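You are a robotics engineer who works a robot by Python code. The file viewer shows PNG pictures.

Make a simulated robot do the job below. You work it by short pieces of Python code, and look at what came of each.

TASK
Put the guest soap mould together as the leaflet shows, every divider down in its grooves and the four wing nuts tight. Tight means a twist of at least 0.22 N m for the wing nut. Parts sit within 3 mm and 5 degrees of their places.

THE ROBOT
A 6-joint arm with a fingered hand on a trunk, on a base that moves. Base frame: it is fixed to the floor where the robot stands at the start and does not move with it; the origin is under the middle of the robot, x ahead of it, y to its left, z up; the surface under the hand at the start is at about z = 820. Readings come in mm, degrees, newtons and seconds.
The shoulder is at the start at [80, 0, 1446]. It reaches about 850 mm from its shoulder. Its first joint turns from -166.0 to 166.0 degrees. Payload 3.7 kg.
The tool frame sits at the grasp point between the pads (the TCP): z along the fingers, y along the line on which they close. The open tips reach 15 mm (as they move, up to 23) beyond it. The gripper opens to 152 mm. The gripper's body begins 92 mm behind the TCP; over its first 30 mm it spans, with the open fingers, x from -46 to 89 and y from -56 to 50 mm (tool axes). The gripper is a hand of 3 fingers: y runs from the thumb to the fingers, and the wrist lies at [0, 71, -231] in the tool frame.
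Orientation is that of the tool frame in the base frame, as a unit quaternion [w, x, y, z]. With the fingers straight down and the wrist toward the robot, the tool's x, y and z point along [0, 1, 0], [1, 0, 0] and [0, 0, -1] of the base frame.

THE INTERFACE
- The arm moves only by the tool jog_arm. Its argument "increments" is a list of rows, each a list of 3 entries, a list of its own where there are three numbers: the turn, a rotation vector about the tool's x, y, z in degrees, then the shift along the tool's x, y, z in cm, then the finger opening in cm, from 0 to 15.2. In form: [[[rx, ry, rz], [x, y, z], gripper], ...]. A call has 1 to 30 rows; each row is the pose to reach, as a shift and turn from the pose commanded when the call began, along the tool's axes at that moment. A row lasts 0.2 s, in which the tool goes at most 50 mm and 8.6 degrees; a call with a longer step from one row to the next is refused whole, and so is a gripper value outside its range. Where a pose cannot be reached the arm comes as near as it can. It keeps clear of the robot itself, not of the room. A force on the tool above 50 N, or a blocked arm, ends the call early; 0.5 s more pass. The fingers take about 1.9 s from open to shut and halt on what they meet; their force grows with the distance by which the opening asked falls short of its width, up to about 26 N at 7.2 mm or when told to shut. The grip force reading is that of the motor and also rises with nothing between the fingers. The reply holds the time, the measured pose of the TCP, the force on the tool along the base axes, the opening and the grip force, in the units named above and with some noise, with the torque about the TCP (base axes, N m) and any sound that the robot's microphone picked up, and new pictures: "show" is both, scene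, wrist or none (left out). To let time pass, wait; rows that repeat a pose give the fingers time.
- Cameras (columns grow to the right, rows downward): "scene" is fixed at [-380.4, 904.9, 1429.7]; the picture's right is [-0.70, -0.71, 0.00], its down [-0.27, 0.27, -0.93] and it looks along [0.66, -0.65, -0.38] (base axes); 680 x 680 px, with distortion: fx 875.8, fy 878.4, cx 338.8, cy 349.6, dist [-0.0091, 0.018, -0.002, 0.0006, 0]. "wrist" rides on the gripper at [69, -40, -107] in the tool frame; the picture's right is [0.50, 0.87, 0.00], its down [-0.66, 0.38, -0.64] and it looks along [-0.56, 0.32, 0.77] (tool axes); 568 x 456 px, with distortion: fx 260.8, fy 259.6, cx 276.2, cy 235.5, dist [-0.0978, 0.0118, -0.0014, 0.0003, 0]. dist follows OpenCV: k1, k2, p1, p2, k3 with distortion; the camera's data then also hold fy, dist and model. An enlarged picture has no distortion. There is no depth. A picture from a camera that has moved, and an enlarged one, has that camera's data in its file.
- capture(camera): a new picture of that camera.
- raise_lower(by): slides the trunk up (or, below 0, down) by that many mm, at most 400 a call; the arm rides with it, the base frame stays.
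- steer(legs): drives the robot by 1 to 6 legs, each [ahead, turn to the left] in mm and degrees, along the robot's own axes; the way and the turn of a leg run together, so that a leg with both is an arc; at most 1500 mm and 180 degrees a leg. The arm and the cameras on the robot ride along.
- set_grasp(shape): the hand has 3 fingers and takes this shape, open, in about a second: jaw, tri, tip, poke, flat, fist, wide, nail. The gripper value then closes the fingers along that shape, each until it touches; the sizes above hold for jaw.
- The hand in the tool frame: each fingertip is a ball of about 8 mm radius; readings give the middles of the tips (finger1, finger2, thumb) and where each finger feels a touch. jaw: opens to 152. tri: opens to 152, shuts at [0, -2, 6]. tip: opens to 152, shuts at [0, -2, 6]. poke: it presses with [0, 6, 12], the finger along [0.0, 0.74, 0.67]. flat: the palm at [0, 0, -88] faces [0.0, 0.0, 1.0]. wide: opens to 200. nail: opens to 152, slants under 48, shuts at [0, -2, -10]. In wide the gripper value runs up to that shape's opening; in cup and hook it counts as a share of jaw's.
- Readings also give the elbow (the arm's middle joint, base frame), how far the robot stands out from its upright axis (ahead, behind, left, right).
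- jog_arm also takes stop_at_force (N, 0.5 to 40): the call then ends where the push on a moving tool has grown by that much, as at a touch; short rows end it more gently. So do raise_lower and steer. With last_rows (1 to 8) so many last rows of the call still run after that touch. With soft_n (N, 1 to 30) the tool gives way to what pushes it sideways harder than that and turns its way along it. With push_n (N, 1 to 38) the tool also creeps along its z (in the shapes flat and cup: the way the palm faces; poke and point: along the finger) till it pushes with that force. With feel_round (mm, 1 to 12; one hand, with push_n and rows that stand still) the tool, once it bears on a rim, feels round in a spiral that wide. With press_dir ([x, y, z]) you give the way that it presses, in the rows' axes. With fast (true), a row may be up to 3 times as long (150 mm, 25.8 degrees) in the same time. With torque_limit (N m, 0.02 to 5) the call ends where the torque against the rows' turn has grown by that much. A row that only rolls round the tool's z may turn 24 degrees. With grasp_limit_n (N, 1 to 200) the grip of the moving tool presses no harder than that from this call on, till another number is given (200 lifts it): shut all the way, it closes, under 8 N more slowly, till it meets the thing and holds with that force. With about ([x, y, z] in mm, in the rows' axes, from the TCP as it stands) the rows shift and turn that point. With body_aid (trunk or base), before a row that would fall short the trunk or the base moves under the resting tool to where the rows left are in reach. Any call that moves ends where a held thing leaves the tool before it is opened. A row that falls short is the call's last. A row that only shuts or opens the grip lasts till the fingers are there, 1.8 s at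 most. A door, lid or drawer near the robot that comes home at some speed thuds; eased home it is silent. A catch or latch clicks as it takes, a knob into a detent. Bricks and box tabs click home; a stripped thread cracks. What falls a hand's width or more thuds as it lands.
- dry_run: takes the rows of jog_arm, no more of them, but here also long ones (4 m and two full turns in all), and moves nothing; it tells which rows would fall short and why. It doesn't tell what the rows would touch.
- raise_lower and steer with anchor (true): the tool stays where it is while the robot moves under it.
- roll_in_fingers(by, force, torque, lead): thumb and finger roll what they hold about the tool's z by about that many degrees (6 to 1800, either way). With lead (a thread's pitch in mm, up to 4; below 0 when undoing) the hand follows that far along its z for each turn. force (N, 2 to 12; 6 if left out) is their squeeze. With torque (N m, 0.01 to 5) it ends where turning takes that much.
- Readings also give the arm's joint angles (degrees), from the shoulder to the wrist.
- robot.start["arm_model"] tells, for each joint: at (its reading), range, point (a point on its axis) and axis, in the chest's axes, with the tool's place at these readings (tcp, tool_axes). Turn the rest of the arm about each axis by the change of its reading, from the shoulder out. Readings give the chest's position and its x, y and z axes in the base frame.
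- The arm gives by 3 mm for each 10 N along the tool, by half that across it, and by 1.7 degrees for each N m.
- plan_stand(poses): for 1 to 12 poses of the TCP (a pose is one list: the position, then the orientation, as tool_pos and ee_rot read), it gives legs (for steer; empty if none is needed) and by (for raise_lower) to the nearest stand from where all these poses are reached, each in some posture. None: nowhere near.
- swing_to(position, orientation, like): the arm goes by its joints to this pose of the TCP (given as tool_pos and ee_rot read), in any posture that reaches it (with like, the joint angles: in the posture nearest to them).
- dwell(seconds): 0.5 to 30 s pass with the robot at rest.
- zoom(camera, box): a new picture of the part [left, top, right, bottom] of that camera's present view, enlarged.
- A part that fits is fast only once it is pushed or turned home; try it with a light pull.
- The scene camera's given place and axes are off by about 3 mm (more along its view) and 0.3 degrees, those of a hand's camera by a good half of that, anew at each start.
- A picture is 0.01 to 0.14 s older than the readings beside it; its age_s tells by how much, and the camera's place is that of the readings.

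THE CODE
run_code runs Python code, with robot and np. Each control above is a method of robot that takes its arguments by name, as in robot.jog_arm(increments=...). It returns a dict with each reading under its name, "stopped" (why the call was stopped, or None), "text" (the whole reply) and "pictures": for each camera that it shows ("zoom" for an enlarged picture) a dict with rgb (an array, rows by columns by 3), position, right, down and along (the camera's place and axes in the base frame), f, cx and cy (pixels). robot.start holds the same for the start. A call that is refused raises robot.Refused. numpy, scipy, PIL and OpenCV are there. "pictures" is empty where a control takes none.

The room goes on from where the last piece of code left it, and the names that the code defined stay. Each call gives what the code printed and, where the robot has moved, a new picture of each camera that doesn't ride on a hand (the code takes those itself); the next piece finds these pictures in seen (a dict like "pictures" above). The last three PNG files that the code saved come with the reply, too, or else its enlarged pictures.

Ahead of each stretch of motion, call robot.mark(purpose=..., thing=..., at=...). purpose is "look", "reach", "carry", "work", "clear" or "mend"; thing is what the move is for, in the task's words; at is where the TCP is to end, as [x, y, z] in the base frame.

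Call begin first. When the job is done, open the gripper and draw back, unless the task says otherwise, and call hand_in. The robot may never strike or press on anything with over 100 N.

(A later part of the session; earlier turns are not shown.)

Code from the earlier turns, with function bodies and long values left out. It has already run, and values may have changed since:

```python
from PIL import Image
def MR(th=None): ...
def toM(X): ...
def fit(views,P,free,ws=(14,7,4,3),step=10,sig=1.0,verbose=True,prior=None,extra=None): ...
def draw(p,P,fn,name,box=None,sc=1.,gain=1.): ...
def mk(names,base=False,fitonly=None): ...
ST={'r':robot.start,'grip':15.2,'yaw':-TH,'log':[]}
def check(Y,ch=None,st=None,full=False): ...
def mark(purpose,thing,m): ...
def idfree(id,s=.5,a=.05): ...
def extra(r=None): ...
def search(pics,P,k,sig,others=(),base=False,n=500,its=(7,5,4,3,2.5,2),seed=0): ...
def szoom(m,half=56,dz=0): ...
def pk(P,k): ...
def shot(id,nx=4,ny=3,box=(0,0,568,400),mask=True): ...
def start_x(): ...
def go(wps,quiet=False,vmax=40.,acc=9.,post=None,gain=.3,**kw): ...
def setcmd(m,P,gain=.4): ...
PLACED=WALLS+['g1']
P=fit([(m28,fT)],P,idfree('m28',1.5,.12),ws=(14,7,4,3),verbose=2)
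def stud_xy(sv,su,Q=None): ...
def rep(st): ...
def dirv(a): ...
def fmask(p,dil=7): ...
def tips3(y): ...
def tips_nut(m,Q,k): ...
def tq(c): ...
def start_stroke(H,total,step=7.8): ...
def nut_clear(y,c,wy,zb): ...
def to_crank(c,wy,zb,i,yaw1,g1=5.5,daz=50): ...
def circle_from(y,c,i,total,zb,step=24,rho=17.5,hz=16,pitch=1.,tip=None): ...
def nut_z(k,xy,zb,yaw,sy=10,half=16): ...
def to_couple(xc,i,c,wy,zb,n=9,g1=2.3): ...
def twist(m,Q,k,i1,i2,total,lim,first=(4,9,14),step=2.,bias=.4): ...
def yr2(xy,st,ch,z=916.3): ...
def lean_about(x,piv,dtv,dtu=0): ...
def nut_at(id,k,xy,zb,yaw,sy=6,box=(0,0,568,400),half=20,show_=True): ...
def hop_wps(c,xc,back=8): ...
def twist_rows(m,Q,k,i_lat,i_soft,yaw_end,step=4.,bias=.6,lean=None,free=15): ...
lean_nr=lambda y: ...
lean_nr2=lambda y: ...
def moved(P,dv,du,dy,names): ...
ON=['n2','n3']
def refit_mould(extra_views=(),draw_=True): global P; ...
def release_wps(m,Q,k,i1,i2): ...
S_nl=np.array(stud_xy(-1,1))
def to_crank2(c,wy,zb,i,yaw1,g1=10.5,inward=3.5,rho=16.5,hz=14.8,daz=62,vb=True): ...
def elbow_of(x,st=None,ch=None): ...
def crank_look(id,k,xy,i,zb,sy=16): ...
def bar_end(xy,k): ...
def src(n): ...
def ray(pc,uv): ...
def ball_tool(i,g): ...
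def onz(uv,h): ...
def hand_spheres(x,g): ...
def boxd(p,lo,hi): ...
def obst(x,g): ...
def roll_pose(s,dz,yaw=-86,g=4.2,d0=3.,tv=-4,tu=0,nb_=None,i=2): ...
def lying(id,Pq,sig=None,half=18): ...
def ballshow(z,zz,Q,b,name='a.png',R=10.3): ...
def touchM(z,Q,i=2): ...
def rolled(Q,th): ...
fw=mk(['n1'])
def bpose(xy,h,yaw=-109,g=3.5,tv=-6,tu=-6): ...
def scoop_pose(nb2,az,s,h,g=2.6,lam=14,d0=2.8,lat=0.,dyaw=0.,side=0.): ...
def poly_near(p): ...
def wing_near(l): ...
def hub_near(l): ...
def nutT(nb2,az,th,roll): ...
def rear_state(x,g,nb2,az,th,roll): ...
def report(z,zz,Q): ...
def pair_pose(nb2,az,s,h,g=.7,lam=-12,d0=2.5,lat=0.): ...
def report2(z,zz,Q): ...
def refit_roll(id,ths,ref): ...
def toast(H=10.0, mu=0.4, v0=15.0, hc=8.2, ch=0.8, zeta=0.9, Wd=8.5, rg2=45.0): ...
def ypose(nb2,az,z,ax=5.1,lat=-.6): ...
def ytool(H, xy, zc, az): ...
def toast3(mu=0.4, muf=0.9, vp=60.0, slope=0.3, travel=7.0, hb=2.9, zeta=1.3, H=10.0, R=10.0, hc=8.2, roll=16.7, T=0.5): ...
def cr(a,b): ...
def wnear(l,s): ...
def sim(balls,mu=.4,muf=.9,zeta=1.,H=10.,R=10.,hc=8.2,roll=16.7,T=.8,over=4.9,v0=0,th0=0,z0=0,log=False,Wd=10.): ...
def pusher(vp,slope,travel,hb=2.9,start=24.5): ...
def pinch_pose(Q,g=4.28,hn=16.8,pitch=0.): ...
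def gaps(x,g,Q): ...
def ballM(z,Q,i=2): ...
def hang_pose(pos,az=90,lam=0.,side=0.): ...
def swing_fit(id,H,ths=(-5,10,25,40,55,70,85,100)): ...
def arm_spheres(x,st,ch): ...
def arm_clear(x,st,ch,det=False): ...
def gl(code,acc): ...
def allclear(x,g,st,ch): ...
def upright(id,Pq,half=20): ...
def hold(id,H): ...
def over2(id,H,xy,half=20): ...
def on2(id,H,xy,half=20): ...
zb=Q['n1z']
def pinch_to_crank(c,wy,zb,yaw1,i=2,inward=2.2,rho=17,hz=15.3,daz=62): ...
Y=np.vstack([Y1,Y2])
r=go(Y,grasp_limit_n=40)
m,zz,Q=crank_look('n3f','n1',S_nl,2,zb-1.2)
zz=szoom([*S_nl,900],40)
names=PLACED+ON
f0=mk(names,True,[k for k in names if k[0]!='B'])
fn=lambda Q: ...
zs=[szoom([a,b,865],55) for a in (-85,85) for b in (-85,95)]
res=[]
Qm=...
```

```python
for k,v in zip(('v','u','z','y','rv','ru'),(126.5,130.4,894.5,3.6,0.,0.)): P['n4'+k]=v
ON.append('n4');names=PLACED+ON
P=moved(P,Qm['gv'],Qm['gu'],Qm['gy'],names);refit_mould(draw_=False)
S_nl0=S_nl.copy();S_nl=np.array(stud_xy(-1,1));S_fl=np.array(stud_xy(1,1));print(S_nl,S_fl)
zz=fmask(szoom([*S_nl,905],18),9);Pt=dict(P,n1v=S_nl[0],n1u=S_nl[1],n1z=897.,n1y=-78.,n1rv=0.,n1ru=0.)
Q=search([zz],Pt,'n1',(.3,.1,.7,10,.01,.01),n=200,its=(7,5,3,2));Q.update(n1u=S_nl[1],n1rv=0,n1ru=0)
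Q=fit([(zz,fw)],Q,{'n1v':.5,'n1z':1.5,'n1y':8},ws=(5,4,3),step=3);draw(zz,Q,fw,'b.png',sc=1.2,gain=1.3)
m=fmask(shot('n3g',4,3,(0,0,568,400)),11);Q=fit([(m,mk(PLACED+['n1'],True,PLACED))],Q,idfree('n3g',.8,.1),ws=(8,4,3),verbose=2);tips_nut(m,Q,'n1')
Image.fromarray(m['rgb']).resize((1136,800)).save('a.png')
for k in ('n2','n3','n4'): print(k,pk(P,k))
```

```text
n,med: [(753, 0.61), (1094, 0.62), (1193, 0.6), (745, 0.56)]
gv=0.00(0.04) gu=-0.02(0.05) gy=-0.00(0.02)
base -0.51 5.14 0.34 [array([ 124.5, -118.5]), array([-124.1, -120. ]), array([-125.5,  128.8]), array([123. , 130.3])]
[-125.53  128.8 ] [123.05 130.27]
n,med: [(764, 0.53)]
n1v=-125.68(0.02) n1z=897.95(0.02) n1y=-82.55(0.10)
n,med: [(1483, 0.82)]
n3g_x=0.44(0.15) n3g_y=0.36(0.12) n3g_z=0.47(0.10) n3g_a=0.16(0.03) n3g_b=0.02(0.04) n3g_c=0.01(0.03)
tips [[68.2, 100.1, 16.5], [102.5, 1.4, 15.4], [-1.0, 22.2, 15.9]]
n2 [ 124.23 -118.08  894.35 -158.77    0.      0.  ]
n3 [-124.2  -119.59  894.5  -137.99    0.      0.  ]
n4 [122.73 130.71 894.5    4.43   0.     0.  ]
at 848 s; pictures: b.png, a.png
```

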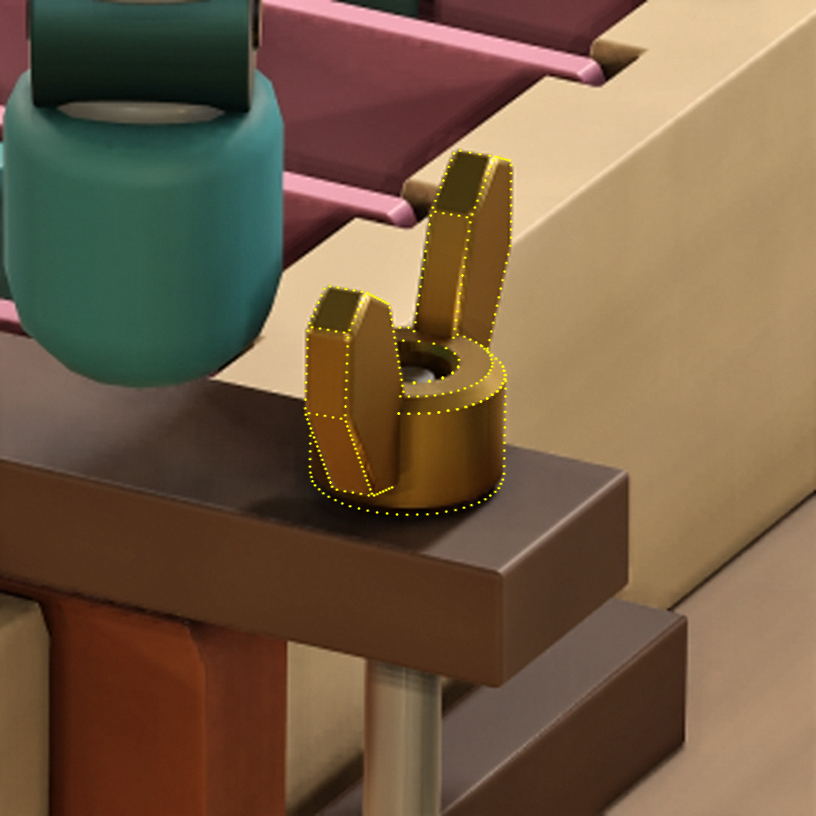

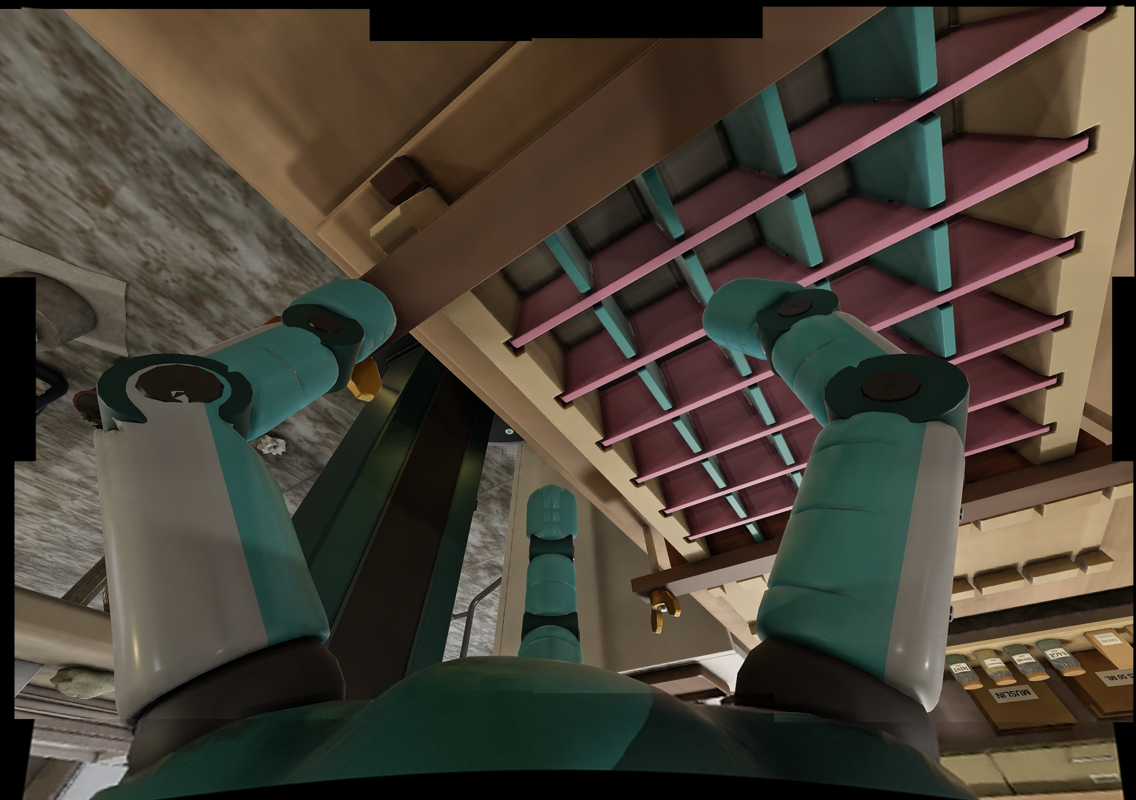

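```python
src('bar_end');print(bar_end(S_nl,'B2'))
for l in ST['log']:
    p=toM(np.array(l['tool_pos']))
    if l['time_s']>560 and 905<p[2]<930 and (abs(abs(p[0])-124)<75 and abs(abs(p[1]-6)-124)<75):
        print(l['time_s'],p.round(1),np.round(np.array(l['wrist_force'])@MR(),1),np.round(np.array(l['ft_torque'])@MR(),2),l['finger_gap'],l['grip_force'],(l['stopped'] or '')[:45])
```

```text
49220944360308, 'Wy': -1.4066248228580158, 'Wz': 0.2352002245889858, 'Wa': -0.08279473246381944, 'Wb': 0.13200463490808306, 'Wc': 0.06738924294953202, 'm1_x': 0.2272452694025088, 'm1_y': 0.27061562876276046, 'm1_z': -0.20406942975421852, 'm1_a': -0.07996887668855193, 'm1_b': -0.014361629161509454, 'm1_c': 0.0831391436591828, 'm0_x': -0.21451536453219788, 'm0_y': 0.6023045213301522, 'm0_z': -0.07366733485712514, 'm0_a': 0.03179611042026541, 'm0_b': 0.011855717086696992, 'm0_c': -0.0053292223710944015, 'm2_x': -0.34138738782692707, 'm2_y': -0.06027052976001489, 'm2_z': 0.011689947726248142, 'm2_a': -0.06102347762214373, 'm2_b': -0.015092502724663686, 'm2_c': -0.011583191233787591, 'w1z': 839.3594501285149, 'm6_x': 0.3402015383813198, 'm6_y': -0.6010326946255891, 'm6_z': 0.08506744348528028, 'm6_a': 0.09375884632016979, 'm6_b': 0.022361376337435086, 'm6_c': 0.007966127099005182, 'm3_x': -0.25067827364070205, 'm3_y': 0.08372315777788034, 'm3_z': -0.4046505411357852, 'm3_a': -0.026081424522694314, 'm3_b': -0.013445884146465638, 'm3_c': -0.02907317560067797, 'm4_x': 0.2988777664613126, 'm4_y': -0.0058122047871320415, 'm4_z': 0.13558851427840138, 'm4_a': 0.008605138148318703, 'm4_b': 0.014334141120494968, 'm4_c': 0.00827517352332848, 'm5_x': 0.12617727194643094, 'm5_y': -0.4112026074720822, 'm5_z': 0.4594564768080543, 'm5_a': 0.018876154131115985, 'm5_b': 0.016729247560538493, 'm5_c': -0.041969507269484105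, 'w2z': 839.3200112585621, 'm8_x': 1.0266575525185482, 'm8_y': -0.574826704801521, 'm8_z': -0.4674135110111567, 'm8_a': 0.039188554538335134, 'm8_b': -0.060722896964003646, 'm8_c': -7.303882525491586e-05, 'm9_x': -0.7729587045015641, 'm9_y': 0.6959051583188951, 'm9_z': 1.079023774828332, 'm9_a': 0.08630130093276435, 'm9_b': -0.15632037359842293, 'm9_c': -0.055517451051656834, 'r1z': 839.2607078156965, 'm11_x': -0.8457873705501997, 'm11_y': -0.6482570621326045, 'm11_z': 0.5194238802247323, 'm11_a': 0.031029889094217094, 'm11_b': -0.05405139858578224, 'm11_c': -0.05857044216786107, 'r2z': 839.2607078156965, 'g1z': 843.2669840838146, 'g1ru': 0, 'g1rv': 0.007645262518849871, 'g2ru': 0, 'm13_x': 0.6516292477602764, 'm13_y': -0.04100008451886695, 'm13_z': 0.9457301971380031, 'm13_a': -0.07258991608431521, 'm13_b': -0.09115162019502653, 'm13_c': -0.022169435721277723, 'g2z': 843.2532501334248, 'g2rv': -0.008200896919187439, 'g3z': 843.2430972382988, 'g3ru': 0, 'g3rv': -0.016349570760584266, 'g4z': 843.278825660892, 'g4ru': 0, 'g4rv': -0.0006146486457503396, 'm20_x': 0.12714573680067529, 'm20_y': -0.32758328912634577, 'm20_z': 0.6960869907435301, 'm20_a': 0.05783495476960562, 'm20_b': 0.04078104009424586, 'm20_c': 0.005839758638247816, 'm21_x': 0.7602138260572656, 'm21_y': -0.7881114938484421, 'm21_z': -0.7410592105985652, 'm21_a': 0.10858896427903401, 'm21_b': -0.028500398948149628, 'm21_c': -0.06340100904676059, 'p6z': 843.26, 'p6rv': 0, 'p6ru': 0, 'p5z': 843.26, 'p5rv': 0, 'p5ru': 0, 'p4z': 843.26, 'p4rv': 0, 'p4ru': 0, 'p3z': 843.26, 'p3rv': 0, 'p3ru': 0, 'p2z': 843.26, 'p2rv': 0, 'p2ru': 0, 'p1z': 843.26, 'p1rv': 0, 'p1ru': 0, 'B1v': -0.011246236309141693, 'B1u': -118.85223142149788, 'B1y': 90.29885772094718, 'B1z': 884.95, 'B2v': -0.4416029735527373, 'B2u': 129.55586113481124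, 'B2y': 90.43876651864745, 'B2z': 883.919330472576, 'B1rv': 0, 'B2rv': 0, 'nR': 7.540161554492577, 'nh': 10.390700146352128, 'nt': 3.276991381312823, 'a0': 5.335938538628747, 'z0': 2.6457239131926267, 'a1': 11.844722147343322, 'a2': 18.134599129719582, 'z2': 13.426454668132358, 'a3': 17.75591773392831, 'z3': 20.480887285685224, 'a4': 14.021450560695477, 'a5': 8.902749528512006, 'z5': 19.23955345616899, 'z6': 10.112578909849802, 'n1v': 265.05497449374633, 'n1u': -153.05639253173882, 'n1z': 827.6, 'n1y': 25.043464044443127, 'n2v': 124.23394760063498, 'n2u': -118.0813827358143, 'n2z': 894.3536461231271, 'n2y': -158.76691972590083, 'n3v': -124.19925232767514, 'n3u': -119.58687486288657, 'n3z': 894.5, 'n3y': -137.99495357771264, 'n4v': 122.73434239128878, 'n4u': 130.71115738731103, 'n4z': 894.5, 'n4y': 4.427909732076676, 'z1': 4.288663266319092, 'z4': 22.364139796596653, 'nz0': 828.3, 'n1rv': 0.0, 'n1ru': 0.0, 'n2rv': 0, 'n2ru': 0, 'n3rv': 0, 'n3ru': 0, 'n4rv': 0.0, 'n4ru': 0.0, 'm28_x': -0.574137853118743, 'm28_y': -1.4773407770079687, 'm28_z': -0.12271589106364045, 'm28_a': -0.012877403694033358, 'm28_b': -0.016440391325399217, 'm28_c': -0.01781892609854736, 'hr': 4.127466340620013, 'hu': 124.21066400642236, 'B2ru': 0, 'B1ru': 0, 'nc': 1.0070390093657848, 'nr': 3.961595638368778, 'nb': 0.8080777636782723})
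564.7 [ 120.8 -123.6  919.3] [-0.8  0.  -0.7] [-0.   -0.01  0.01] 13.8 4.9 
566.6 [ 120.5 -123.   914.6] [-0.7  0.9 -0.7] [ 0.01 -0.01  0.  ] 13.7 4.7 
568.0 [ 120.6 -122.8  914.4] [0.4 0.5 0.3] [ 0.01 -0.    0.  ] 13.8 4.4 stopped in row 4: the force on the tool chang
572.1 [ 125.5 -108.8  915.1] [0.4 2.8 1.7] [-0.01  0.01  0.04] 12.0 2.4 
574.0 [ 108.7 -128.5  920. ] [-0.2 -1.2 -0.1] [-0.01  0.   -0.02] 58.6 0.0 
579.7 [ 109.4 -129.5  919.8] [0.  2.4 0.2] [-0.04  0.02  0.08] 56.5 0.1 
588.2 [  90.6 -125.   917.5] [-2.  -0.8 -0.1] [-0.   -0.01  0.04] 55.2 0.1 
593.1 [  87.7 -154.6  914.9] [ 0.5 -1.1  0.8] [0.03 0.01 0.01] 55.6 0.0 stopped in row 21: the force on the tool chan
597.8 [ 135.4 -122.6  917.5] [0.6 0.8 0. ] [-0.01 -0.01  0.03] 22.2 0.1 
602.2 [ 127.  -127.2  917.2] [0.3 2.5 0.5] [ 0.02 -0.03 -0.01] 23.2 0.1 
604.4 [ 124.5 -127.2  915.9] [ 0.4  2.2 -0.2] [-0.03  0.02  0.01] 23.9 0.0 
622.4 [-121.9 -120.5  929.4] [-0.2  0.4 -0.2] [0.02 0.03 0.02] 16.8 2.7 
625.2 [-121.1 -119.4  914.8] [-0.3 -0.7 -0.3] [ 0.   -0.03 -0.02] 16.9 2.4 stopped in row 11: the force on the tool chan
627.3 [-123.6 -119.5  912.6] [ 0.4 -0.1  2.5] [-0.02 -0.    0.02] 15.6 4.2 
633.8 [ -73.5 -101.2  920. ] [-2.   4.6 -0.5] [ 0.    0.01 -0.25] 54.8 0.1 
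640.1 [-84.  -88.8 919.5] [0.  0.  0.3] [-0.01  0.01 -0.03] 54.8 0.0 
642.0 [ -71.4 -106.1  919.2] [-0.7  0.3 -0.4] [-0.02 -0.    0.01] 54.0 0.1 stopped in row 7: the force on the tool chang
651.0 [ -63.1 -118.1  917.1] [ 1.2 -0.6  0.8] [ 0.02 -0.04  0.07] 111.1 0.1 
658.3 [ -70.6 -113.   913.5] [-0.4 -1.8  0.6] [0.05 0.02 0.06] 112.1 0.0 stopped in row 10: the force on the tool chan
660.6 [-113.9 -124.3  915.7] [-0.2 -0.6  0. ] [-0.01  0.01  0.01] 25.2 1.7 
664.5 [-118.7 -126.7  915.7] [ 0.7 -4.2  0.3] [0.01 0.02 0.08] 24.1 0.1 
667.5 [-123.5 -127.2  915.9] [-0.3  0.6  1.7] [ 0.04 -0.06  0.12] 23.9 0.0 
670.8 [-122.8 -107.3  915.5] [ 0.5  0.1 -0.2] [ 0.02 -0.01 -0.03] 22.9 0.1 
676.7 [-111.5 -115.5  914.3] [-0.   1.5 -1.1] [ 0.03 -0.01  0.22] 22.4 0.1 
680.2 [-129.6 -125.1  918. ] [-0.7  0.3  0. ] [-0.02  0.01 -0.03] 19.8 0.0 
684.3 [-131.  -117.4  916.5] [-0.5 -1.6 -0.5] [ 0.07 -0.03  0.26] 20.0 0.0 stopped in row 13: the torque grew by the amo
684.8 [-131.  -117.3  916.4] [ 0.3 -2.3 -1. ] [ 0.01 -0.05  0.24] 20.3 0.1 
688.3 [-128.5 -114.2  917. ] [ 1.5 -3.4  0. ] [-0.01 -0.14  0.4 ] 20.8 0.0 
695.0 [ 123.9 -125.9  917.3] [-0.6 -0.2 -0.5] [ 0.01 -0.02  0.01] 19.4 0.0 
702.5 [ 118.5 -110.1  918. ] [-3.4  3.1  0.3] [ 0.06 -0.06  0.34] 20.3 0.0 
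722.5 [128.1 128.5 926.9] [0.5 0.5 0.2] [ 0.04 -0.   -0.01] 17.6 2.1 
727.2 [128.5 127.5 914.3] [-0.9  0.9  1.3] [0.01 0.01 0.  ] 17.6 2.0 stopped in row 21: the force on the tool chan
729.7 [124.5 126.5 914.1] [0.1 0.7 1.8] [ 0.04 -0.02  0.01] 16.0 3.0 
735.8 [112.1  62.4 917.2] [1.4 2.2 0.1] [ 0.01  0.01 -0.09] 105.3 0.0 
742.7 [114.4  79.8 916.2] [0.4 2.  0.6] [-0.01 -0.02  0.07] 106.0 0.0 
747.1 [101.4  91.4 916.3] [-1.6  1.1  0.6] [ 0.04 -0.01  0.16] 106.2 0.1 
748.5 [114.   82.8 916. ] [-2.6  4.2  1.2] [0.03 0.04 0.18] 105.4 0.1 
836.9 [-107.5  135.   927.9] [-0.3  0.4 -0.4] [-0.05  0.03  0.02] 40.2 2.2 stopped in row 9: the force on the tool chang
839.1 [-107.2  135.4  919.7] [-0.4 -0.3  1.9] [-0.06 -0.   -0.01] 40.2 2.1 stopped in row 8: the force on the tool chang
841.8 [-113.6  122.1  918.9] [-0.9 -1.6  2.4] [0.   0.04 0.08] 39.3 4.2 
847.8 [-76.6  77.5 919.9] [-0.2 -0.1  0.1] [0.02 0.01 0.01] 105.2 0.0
at 848 s; pictures: 2558_zoom.png
```

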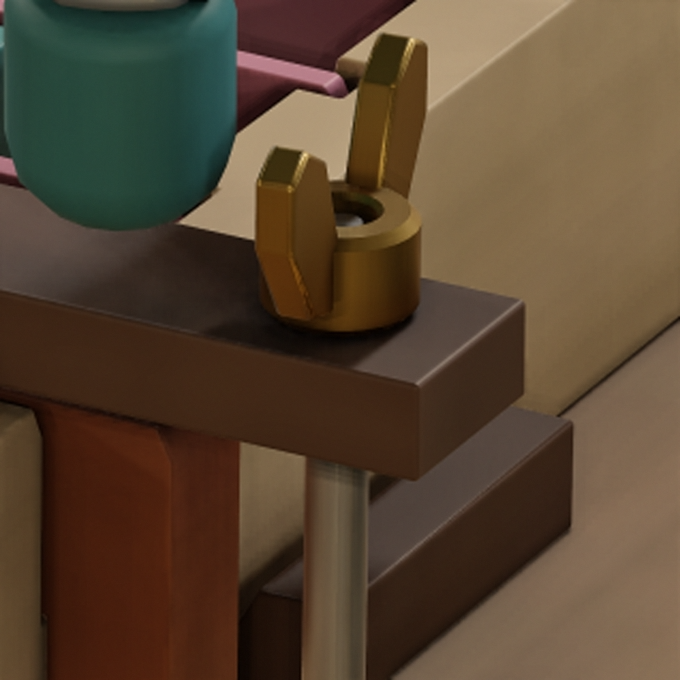

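```python
setcmd(m,Q,.7);c=S_nl.copy();zb=Q['n1z'];x0=start_x();c2=c-2.2*dirv(x0[3]+180)
Y=circle_from(np.r_[x0,10.5],c2,2,130,zb,step=14,rho=16.8,hz=16);check(Y)
for y in Y: print(tips3(y)[2].round(1),gaps(y[:6],10.5,Q)[2])
mark('mend','wing nut',Y[-1])
r=go(Y,stop_at_force=3.5);extra();tq(c)
m,zz,Q=crank_look('n3h','n1',S_nl,2,zb-.2,sy=20);print(pk(Q,'n1'))
```

```text
visual tool [-77.13  77.37 919.32 -63.75  -0.1    0.16] minus fused [ 0.26 -0.5  -0.36  0.01  0.11  0.12] minus chain [ 0.34 -0.17  0.16  0.17 -0.04  0.15]
11 rows; min margin 18.7 at row 6; max joint step 1
[-104.2  129.2  913.4] ([0.2, 20.6, 16.2], np.float64(4.3))
[-105.5  124.8  913.6] ([4.4, 18.8, 16.3], np.float64(3.2))
[-107.6  121.   913.7] ([7.9, 16.2, 16.5], np.float64(2.2))
[-110.3  118.   913.8] ([10.5, 13.1, 16.6], np.float64(1.2))
[-112.6  115.1  913.8] ([13.1, 10.5, 16.5], np.float64(-1.2))
[-115.5  112.7  913.8] ([15.1, 7.3, 16.5], np.float64(-4.3))
[-118.8  111.   913.7] ([16.3, 3.8, 16.5], np.float64(-7.9))
[-122.4  110.2  913.7] ([16.7, 0.1, 16.4], np.float64(-10.0))
[-126.2  110.1  913.6] ([16.3, -3.7, 16.4], np.float64(-8.0))
[-129.8  110.9  913.6] ([15.1, -7.2, 16.4], np.float64(-4.5))
[-131.9  111.7  913.6] ([14.0, -9.1, 16.3], np.float64(-2.5))
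t 850.0 M [-90.02  58.31 919.67 -63.85  -0.21  -0.09] F [0.4 0.3 0.5] T [-0.02  0.03  0.02] gap 105.1 gf 0.0 stop: stopped in row 8: the force on the tool changed by as much as was asked; the commanded pose now lies on the row's line, as far along as the tool got
  rows 11 margin 19 err [-0.28  0.72  0.02  0.01 -0.13 -0.15]
fingertips: [[52.0, 29.2, 4.8], [-52.5, 29.9, 5.9], [0.5, -61.4, 5.7]] | joint angles: [-34.5, 4.5, 0.0, 97.5, 40.2, -96.3, 101.5] | stopped in row 8: the force on the tool changed by as much as was asked; the commanded pose now lies on the row's line, as far along as the tool got
F [0.4 0.3 0.5] Tz about stud 0.059
az -59.6 rho 17.6
n,med: [(227, 0.6), (553, 0.41)]
n1v=-125.66(0.14) n1u=128.76(0.27) n1z=897.88(0.14) n1y=-104.32(0.15)
tips [[48.4, 111.0, 16.5], [116.7, 31.9, 15.9], [12.9, 13.1, 16.1]]
[-125.66  128.76  897.88 -104.32    0.      0.  ]
at 850 s; pictures: scene, a.png
```

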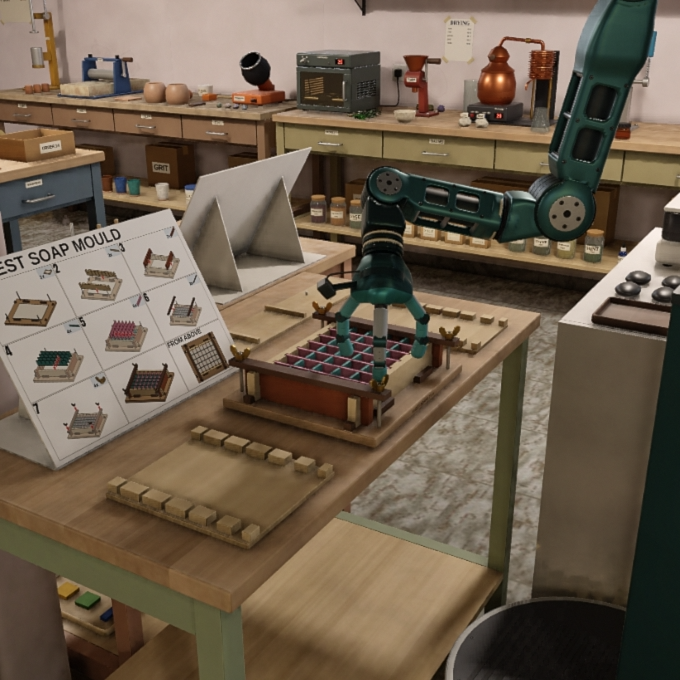

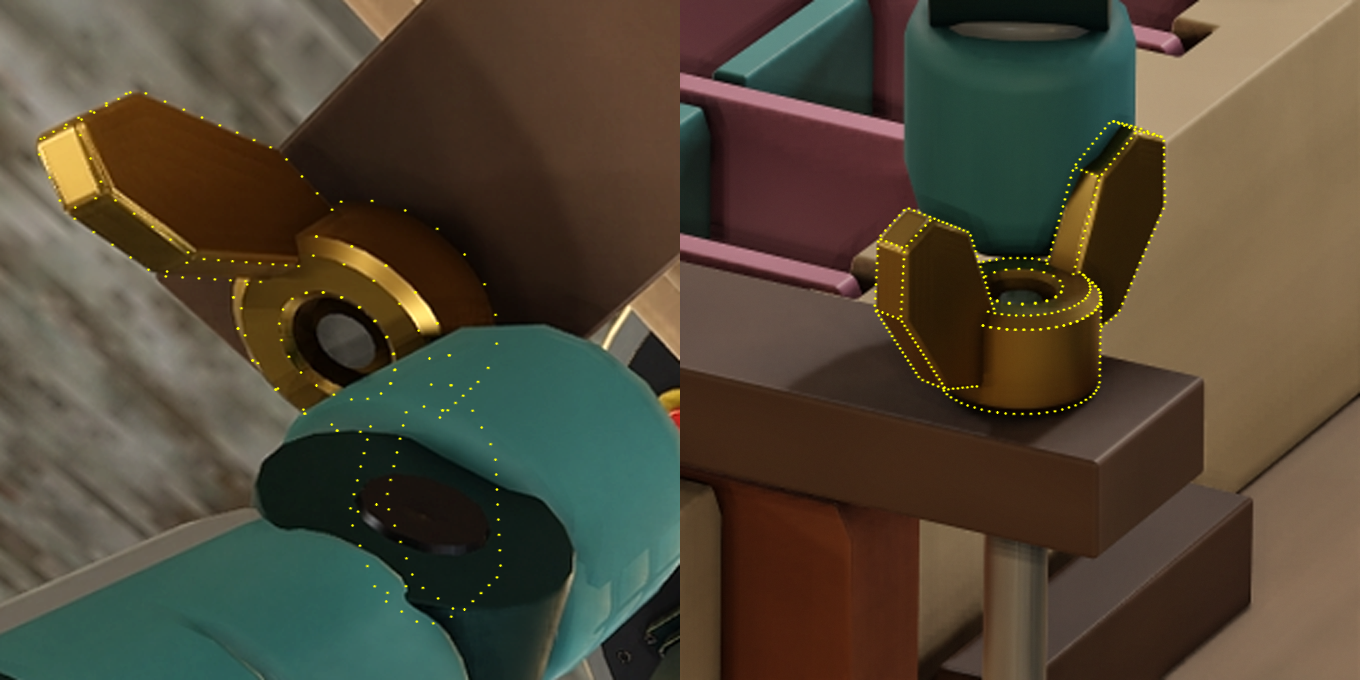

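```python
setcmd(m,Q,.6);zb=Q['n1z'];x0=start_x();c2=c-2.2*dirv(x0[3]+180)
Y=circle_from(np.r_[x0,10.5],c2,2,42,zb,step=9,rho=18.5,hz=16);check(Y)
mark('work','wing nut',Y[-1])
r=go(np.vstack([Y,Y[-1:]]),stop_at_force=7);extra();tq(c)
m,zz,Q=crank_look('n3i','n1',S_nl,2,zb-.1,sy=12);print(pk(Q,'n1'))
```

```text
visual tool [-89.57  57.69 919.51 -63.89  -0.3    0.03] minus fused [ 0.45 -0.62 -0.16 -0.04 -0.1   0.11] minus chain [ 0.17  0.1  -0.14 -0.02 -0.23 -0.03]
6 rows; min margin 18.6 at row 2; max joint step 0
t 851.8 M [-100.55   54.22  920.27  -63.88   -0.15   -0.08] F [ 1.7 -2.3  0.2] T [-0.01 -0.05 -0.07] gap 105.2 gf 0.0 stop: None
  rows 7 margin 19 err [ 1.31 -0.09  0.64 -0.   -0.01 -0.13]
fingertips: [[52.0, 29.2, 4.8], [-52.5, 29.9, 5.9], [0.5, -58.9, 5.8]] | touch: [-, -, [-3.5, -68.0, 6.4]] | joint angles: [-35.0, 2.6, 0.0, 100.0, 40.1, -96.4, 102.2]
F [ 1.7 -2.3  0.2] Tz about stud -0.003
az -91.4 rho 21.5
n,med: [(345, 0.5), (607, 0.42)]
n1v=-125.64(0.14) n1u=128.72(0.26) n1z=897.80(0.14) n1y=-122.77(0.22)
tips [[20.4, 113.8, 16.7], [110.3, 60.4, 16.0], [19.0, 11.8, 16.1]]
[-125.64  128.72  897.8  -122.77    0.      0.  ]
at 852 s; pictures: scene, a.png
```

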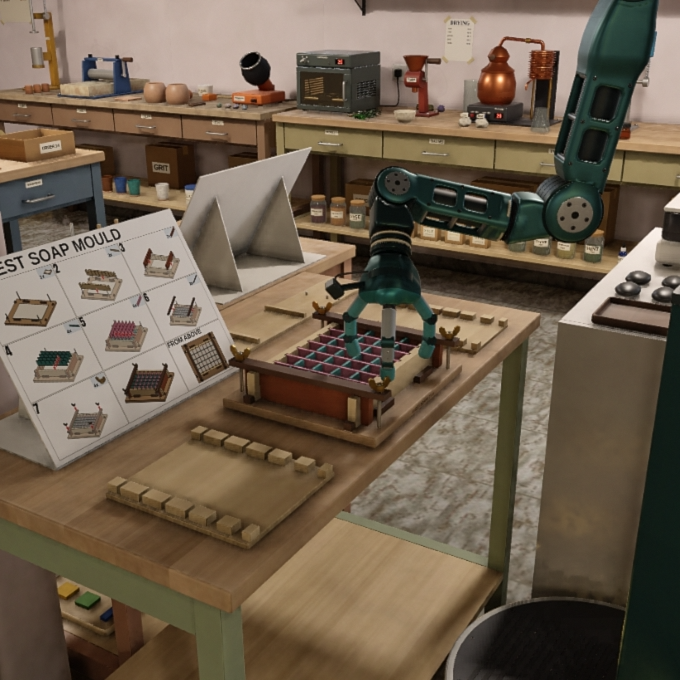

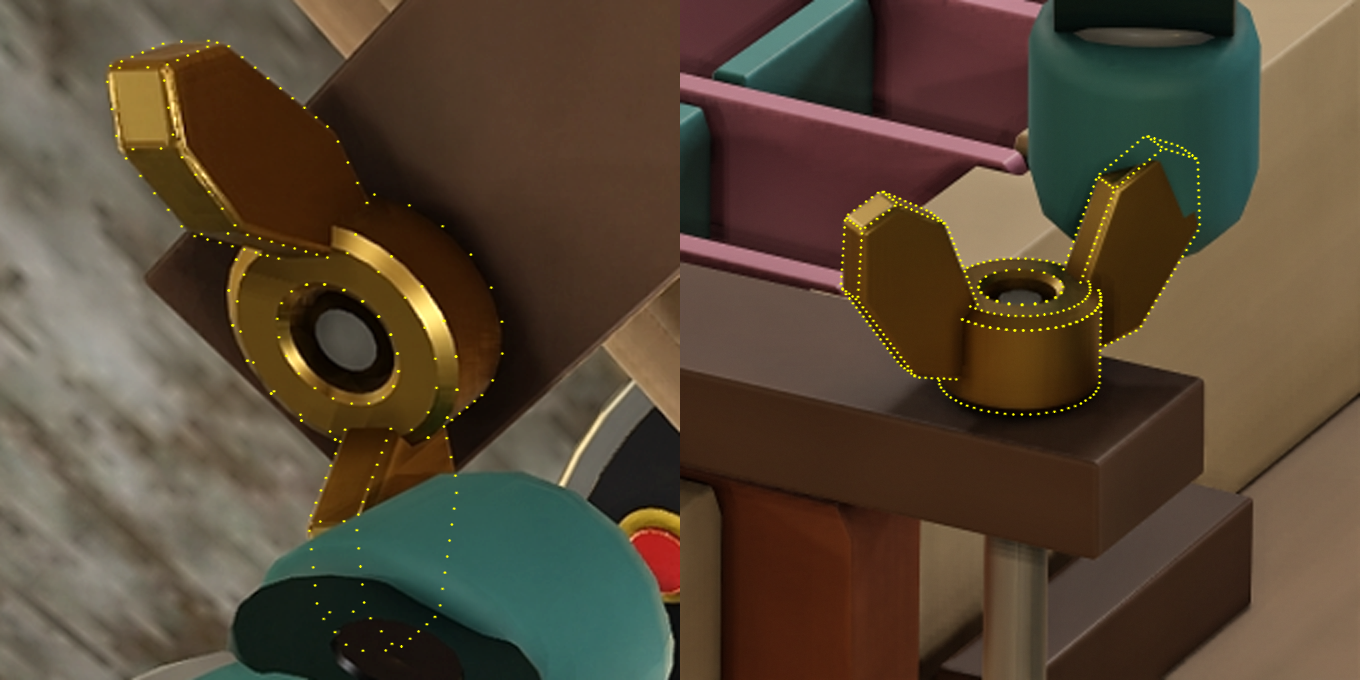

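```python
zb=Q['n1z'];x0=start_x();c=pk(Q,'n1')[:2];c2=c-2.2*dirv(x0[3]+180);print(x0,c)
Y=circle_from(np.r_[x0,10.5],c2,2,240,zb,step=18,rho=15.6,hz=16.6);check(Y)
mark('work','wing nut',Y[-1])
r=go(Y,stop_at_force=7.5);extra();tq(c)
m,zz,Q=crank_look('n3j','n1',S_nl,2,zb-.6,sy=16);print(pk(Q,'n1'))
```

```text
[-101.86   54.31  919.63  -63.87   -0.15    0.05] [-125.64  128.72]
15 rows; min margin 19.1 at row 0; max joint step 1
t 855.4 M [-81.37  80.11 920.78 -63.78  -0.07  -0.18] F [-0.3  3.  -0.7] T [-0.   -0.01 -0.04] gap 105.1 gf 0.1 stop: None
  rows 15 margin 19 err [ 1.64  3.28  1.16  0.1   0.08 -0.23]
fingertips: [[52.0, 29.2, 4.8], [-52.5, 29.9, 5.9], [0.5, -60.2, 5.7]] | touch: [-, -, [-4.2, -54.6, 6.0]] | joint angles: [-37.0, 7.6, 0.0, 93.8, 39.7, -94.3, 102.8]
F [-0.3  3.  -0.7] Tz about stud 0.079
az 17.0 rho 18.8
n,med: [(41, 0.59), (557, 0.52)]
n1v=-125.59(0.15) n1u=128.71(0.27) n1z=897.10(0.14) n1y=-13.77(0.25)
tips [[112.8, -26.4, 17.6], [33.1, -94.0, 16.8], [15.9, 9.1, 16.9]]
[-125.59  128.71  897.1   -13.77    0.      0.  ]
at 856 s; pictures: scene, a.png
```

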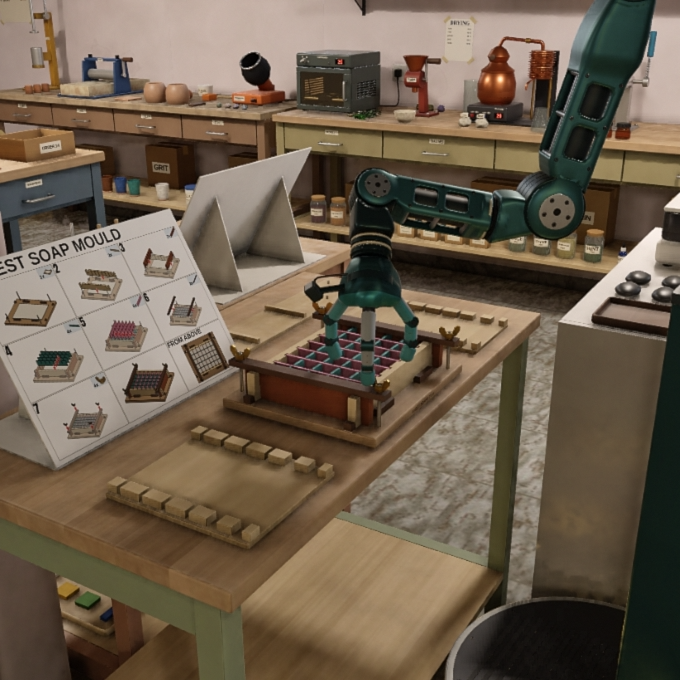

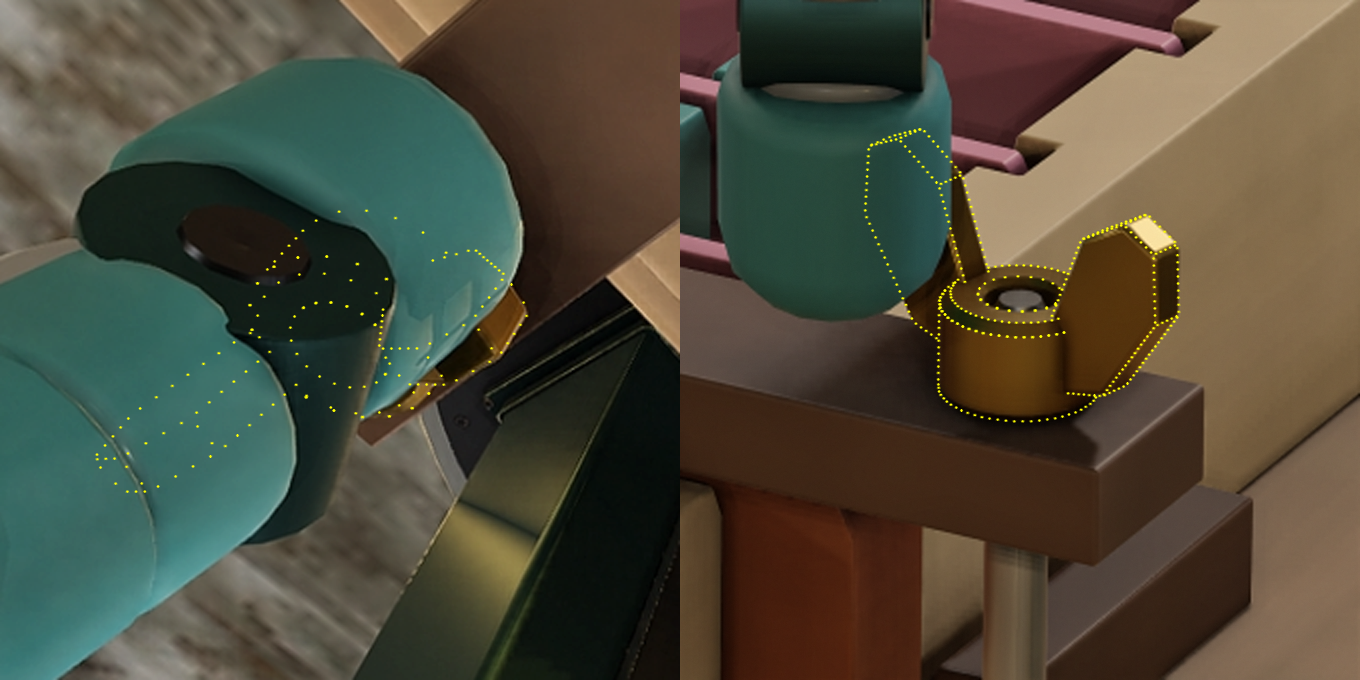

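```python
zb=Q['n1z'];x0=start_x()
Y=circle_from(np.r_[x0,10.5],c2,2,640,zb,step=23,rho=15.3,hz=16.6);check(Y)
mark('work','wing nut',Y[-1])
r=go(Y,stop_at_force=8.5);extra();tq(c)
m,zz,Q=crank_look('n3k','n1',S_nl,2,zb-1.75,sy=16);print(pk(Q,'n1'))
```

```text
29 rows; min margin 18.9 at row 3; max joint step 1
t 863.0 M [-100.72   87.88  918.28  -63.46   -0.26   -0.3 ] F [-1.9 -0.6  0. ] T [0.03 0.   0.14] gap 106.4 gf 0.1 stop: None
  rows 29 margin 19 err [-0.85  0.56  0.48  0.42 -0.11 -0.35]
fingertips: [[52.0, 29.2, 4.8], [-52.5, 29.9, 5.9], [-0.4, -63.7, 6.6]] | touch: [-, -, [5.5, -58.9, 4.5]] | joint angles: [-40.1, 6.0, 0.0, 95.3, 39.3, -92.7, 105.1]
F [-1.9 -0.6  0. ] Tz about stud 0.046
az 104.3 rho 16.4
n,med: [(332, 0.38), (147, 0.57)]
n1v=-125.56(0.15) n1u=128.67(0.27) n1z=895.33(0.15) n1y=75.05(0.28)
tips [[-20.5, -91.9, 16.6], [-90.3, -14.1, 16.3], [14.3, 8.9, 15.0]]
[-125.56  128.67  895.33   75.05    0.      0.  ]
at 863 s; pictures: scene, a.png
```

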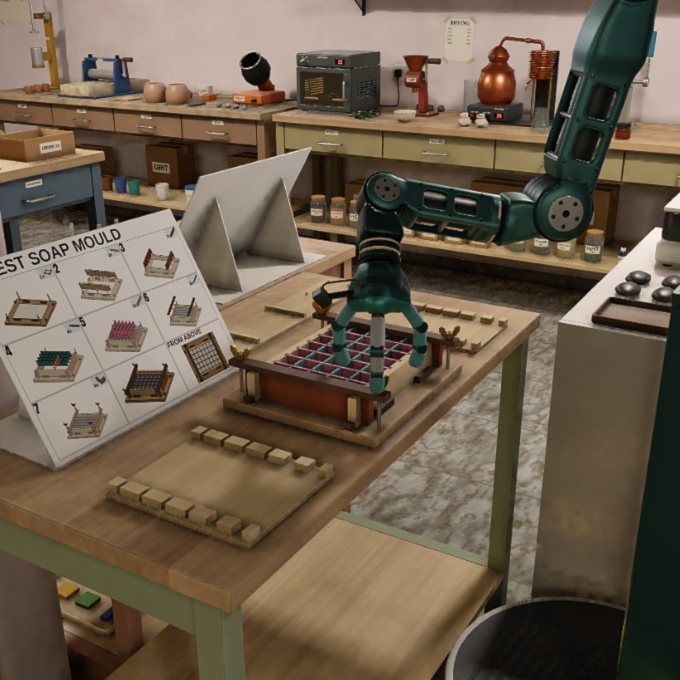

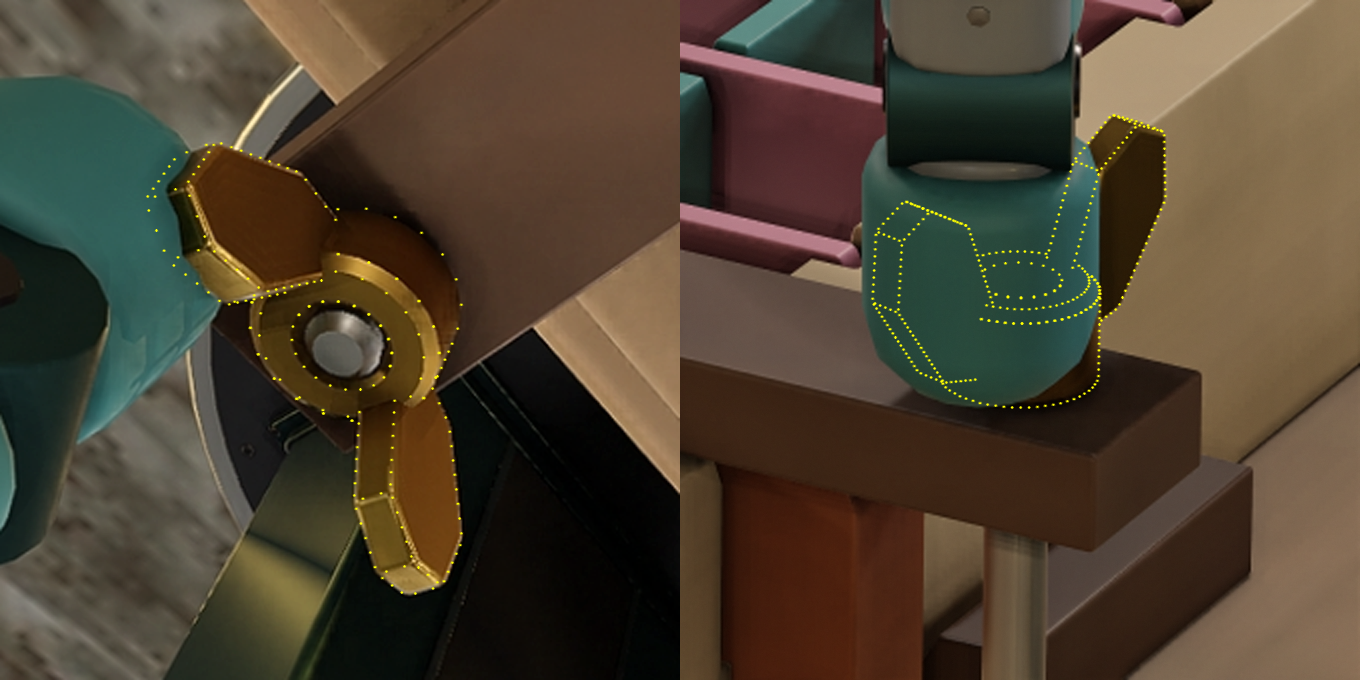

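```python
zb=Q['n1z'];x0=start_x()
Y=circle_from(np.r_[x0,10.5],c2,2,275,zb,step=19,rho=15.3,hz=16.6);check(Y)
mark('work','wing nut',Y[-1])
r=go(Y,stop_at_force=6);extra();tq(c)
m,zz,Q=crank_look('n3l','n1',S_nl,2,zb-.7,sy=16);print(pk(Q,'n1'))
```

```text
16 rows; min margin 19.3 at row 9; max joint step 1
t 866.7 M [-113.79   69.33  916.29  -63.67   -0.27   -0.58] F [ 1.2 -3.  -0.2] T [-0.05  0.04  0.04] gap 105.1 gf 0.0 stop: None
  rows 16 margin 20 err [-0.76 -1.88 -0.84  0.08 -0.1  -0.52]
fingertips: [[52.0, 29.2, 4.8], [-52.5, 29.9, 5.9], [0.1, -60.7, 6.4]] | touch: [-, -, [5.3, -68.6, 6.2]] | joint angles: [-38.8, 2.4, 0.0, 99.5, 39.2, -94.0, 104.7]
F [ 1.2 -3.  -0.2] Tz about stud 0.075
az -161.4 rho 16.0
n,med: [(387, 0.45), (534, 0.51)]
n1v=-125.65(0.14) n1u=128.76(0.27) n1z=894.58(0.14) n1y=-207.78(0.13)
tips [[-93.1, 22.7, 16.6], [-32.4, 107.8, 16.4], [10.2, 12.1, 15.1]]
[-125.65  128.76  894.58 -207.78    0.      0.  ]
at 867 s; pictures: scene, a.png
```

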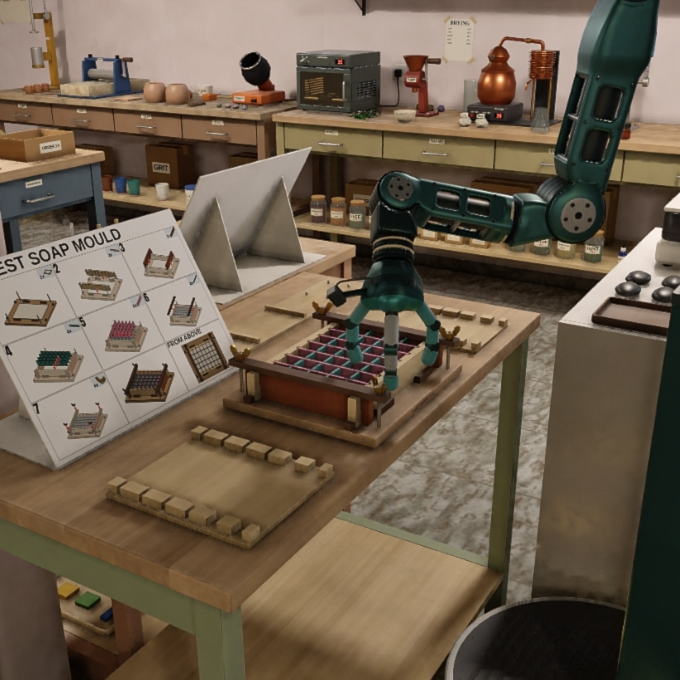

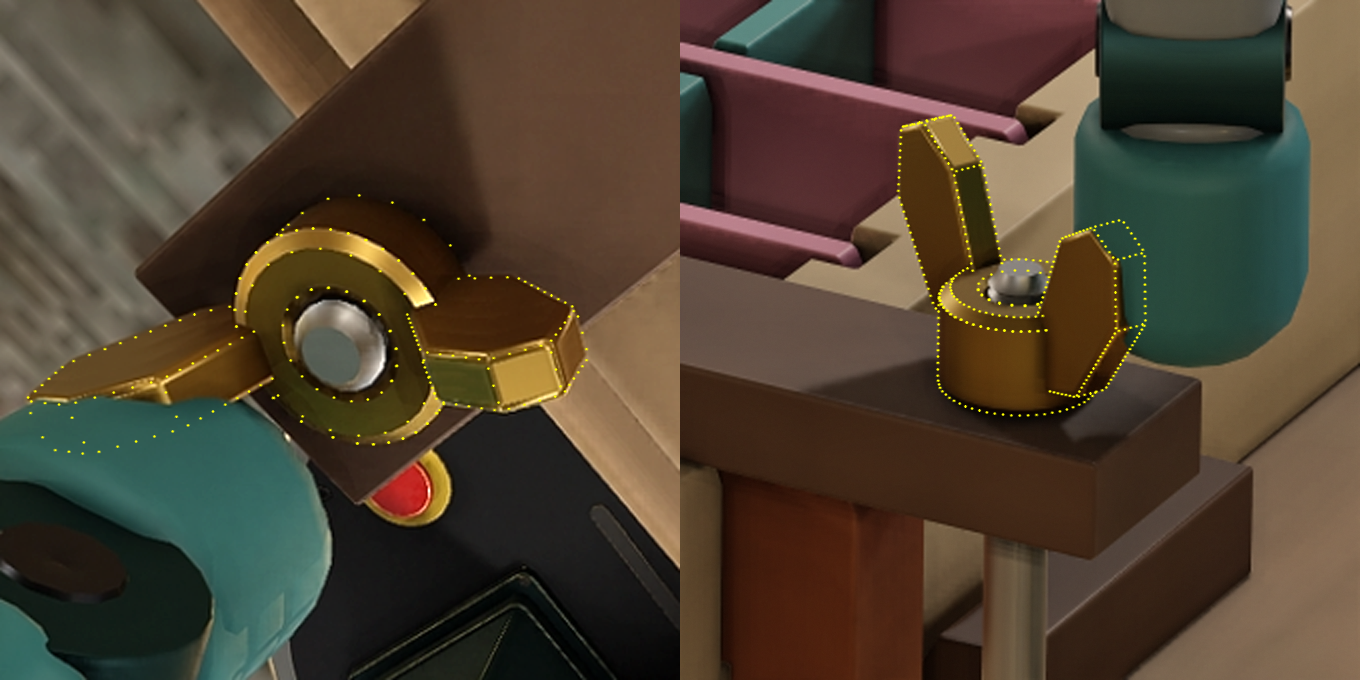

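```python
zb=Q['n1z'];x0=start_x()
Y=circle_from(np.r_[x0,10.5],c2,2,52,zb,step=9,rho=16.,hz=16.8);check(Y)
mark('work','wing nut',Y[-1])
r=go(Y,stop_at_force=3.5);extra();tq(c)
m,zz,Q=crank_look('n3m','n1',S_nl,2,zb-.1,sy=16);print(pk(Q,'n1'))
```

```text
7 rows; min margin 21.3 at row 0; max joint step 0
t 868.8 M [-109.52   81.79  916.58  -63.33   -0.38   -0.35] F [-2.7 -4.3  0.1] T [ 0.07 -0.02  0.25] gap 105.4 gf 0.1 stop: None
  rows 7 margin 22 err [-1.09 -2.36 -0.62  0.41 -0.2  -0.29]
fingertips: [[52.0, 29.2, 4.8], [-52.5, 29.9, 5.9], [0.1, -60.7, 6.4]] | touch: [-, -, [4.8, -61.9, 3.5]] | joint angles: [-40.1, 4.3, 0.0, 97.0, 39.3, -92.9, 105.1]
F [-2.7 -4.3  0.1] Tz about stud 0.056
az 147.1 rho 13.3
n,med: [(326, 0.42), (178, 0.48)]
n1v=-125.65(0.15) n1u=128.70(0.27) n1z=894.43(0.15) n1y=118.96(0.39)
tips [[-80.5, -41.9, 16.4], [-76.9, 62.6, 16.2], [11.5, 6.3, 15.2]]
[-125.65  128.7   894.43  118.96    0.      0.  ]
at 869 s; pictures: scene, a.png
```

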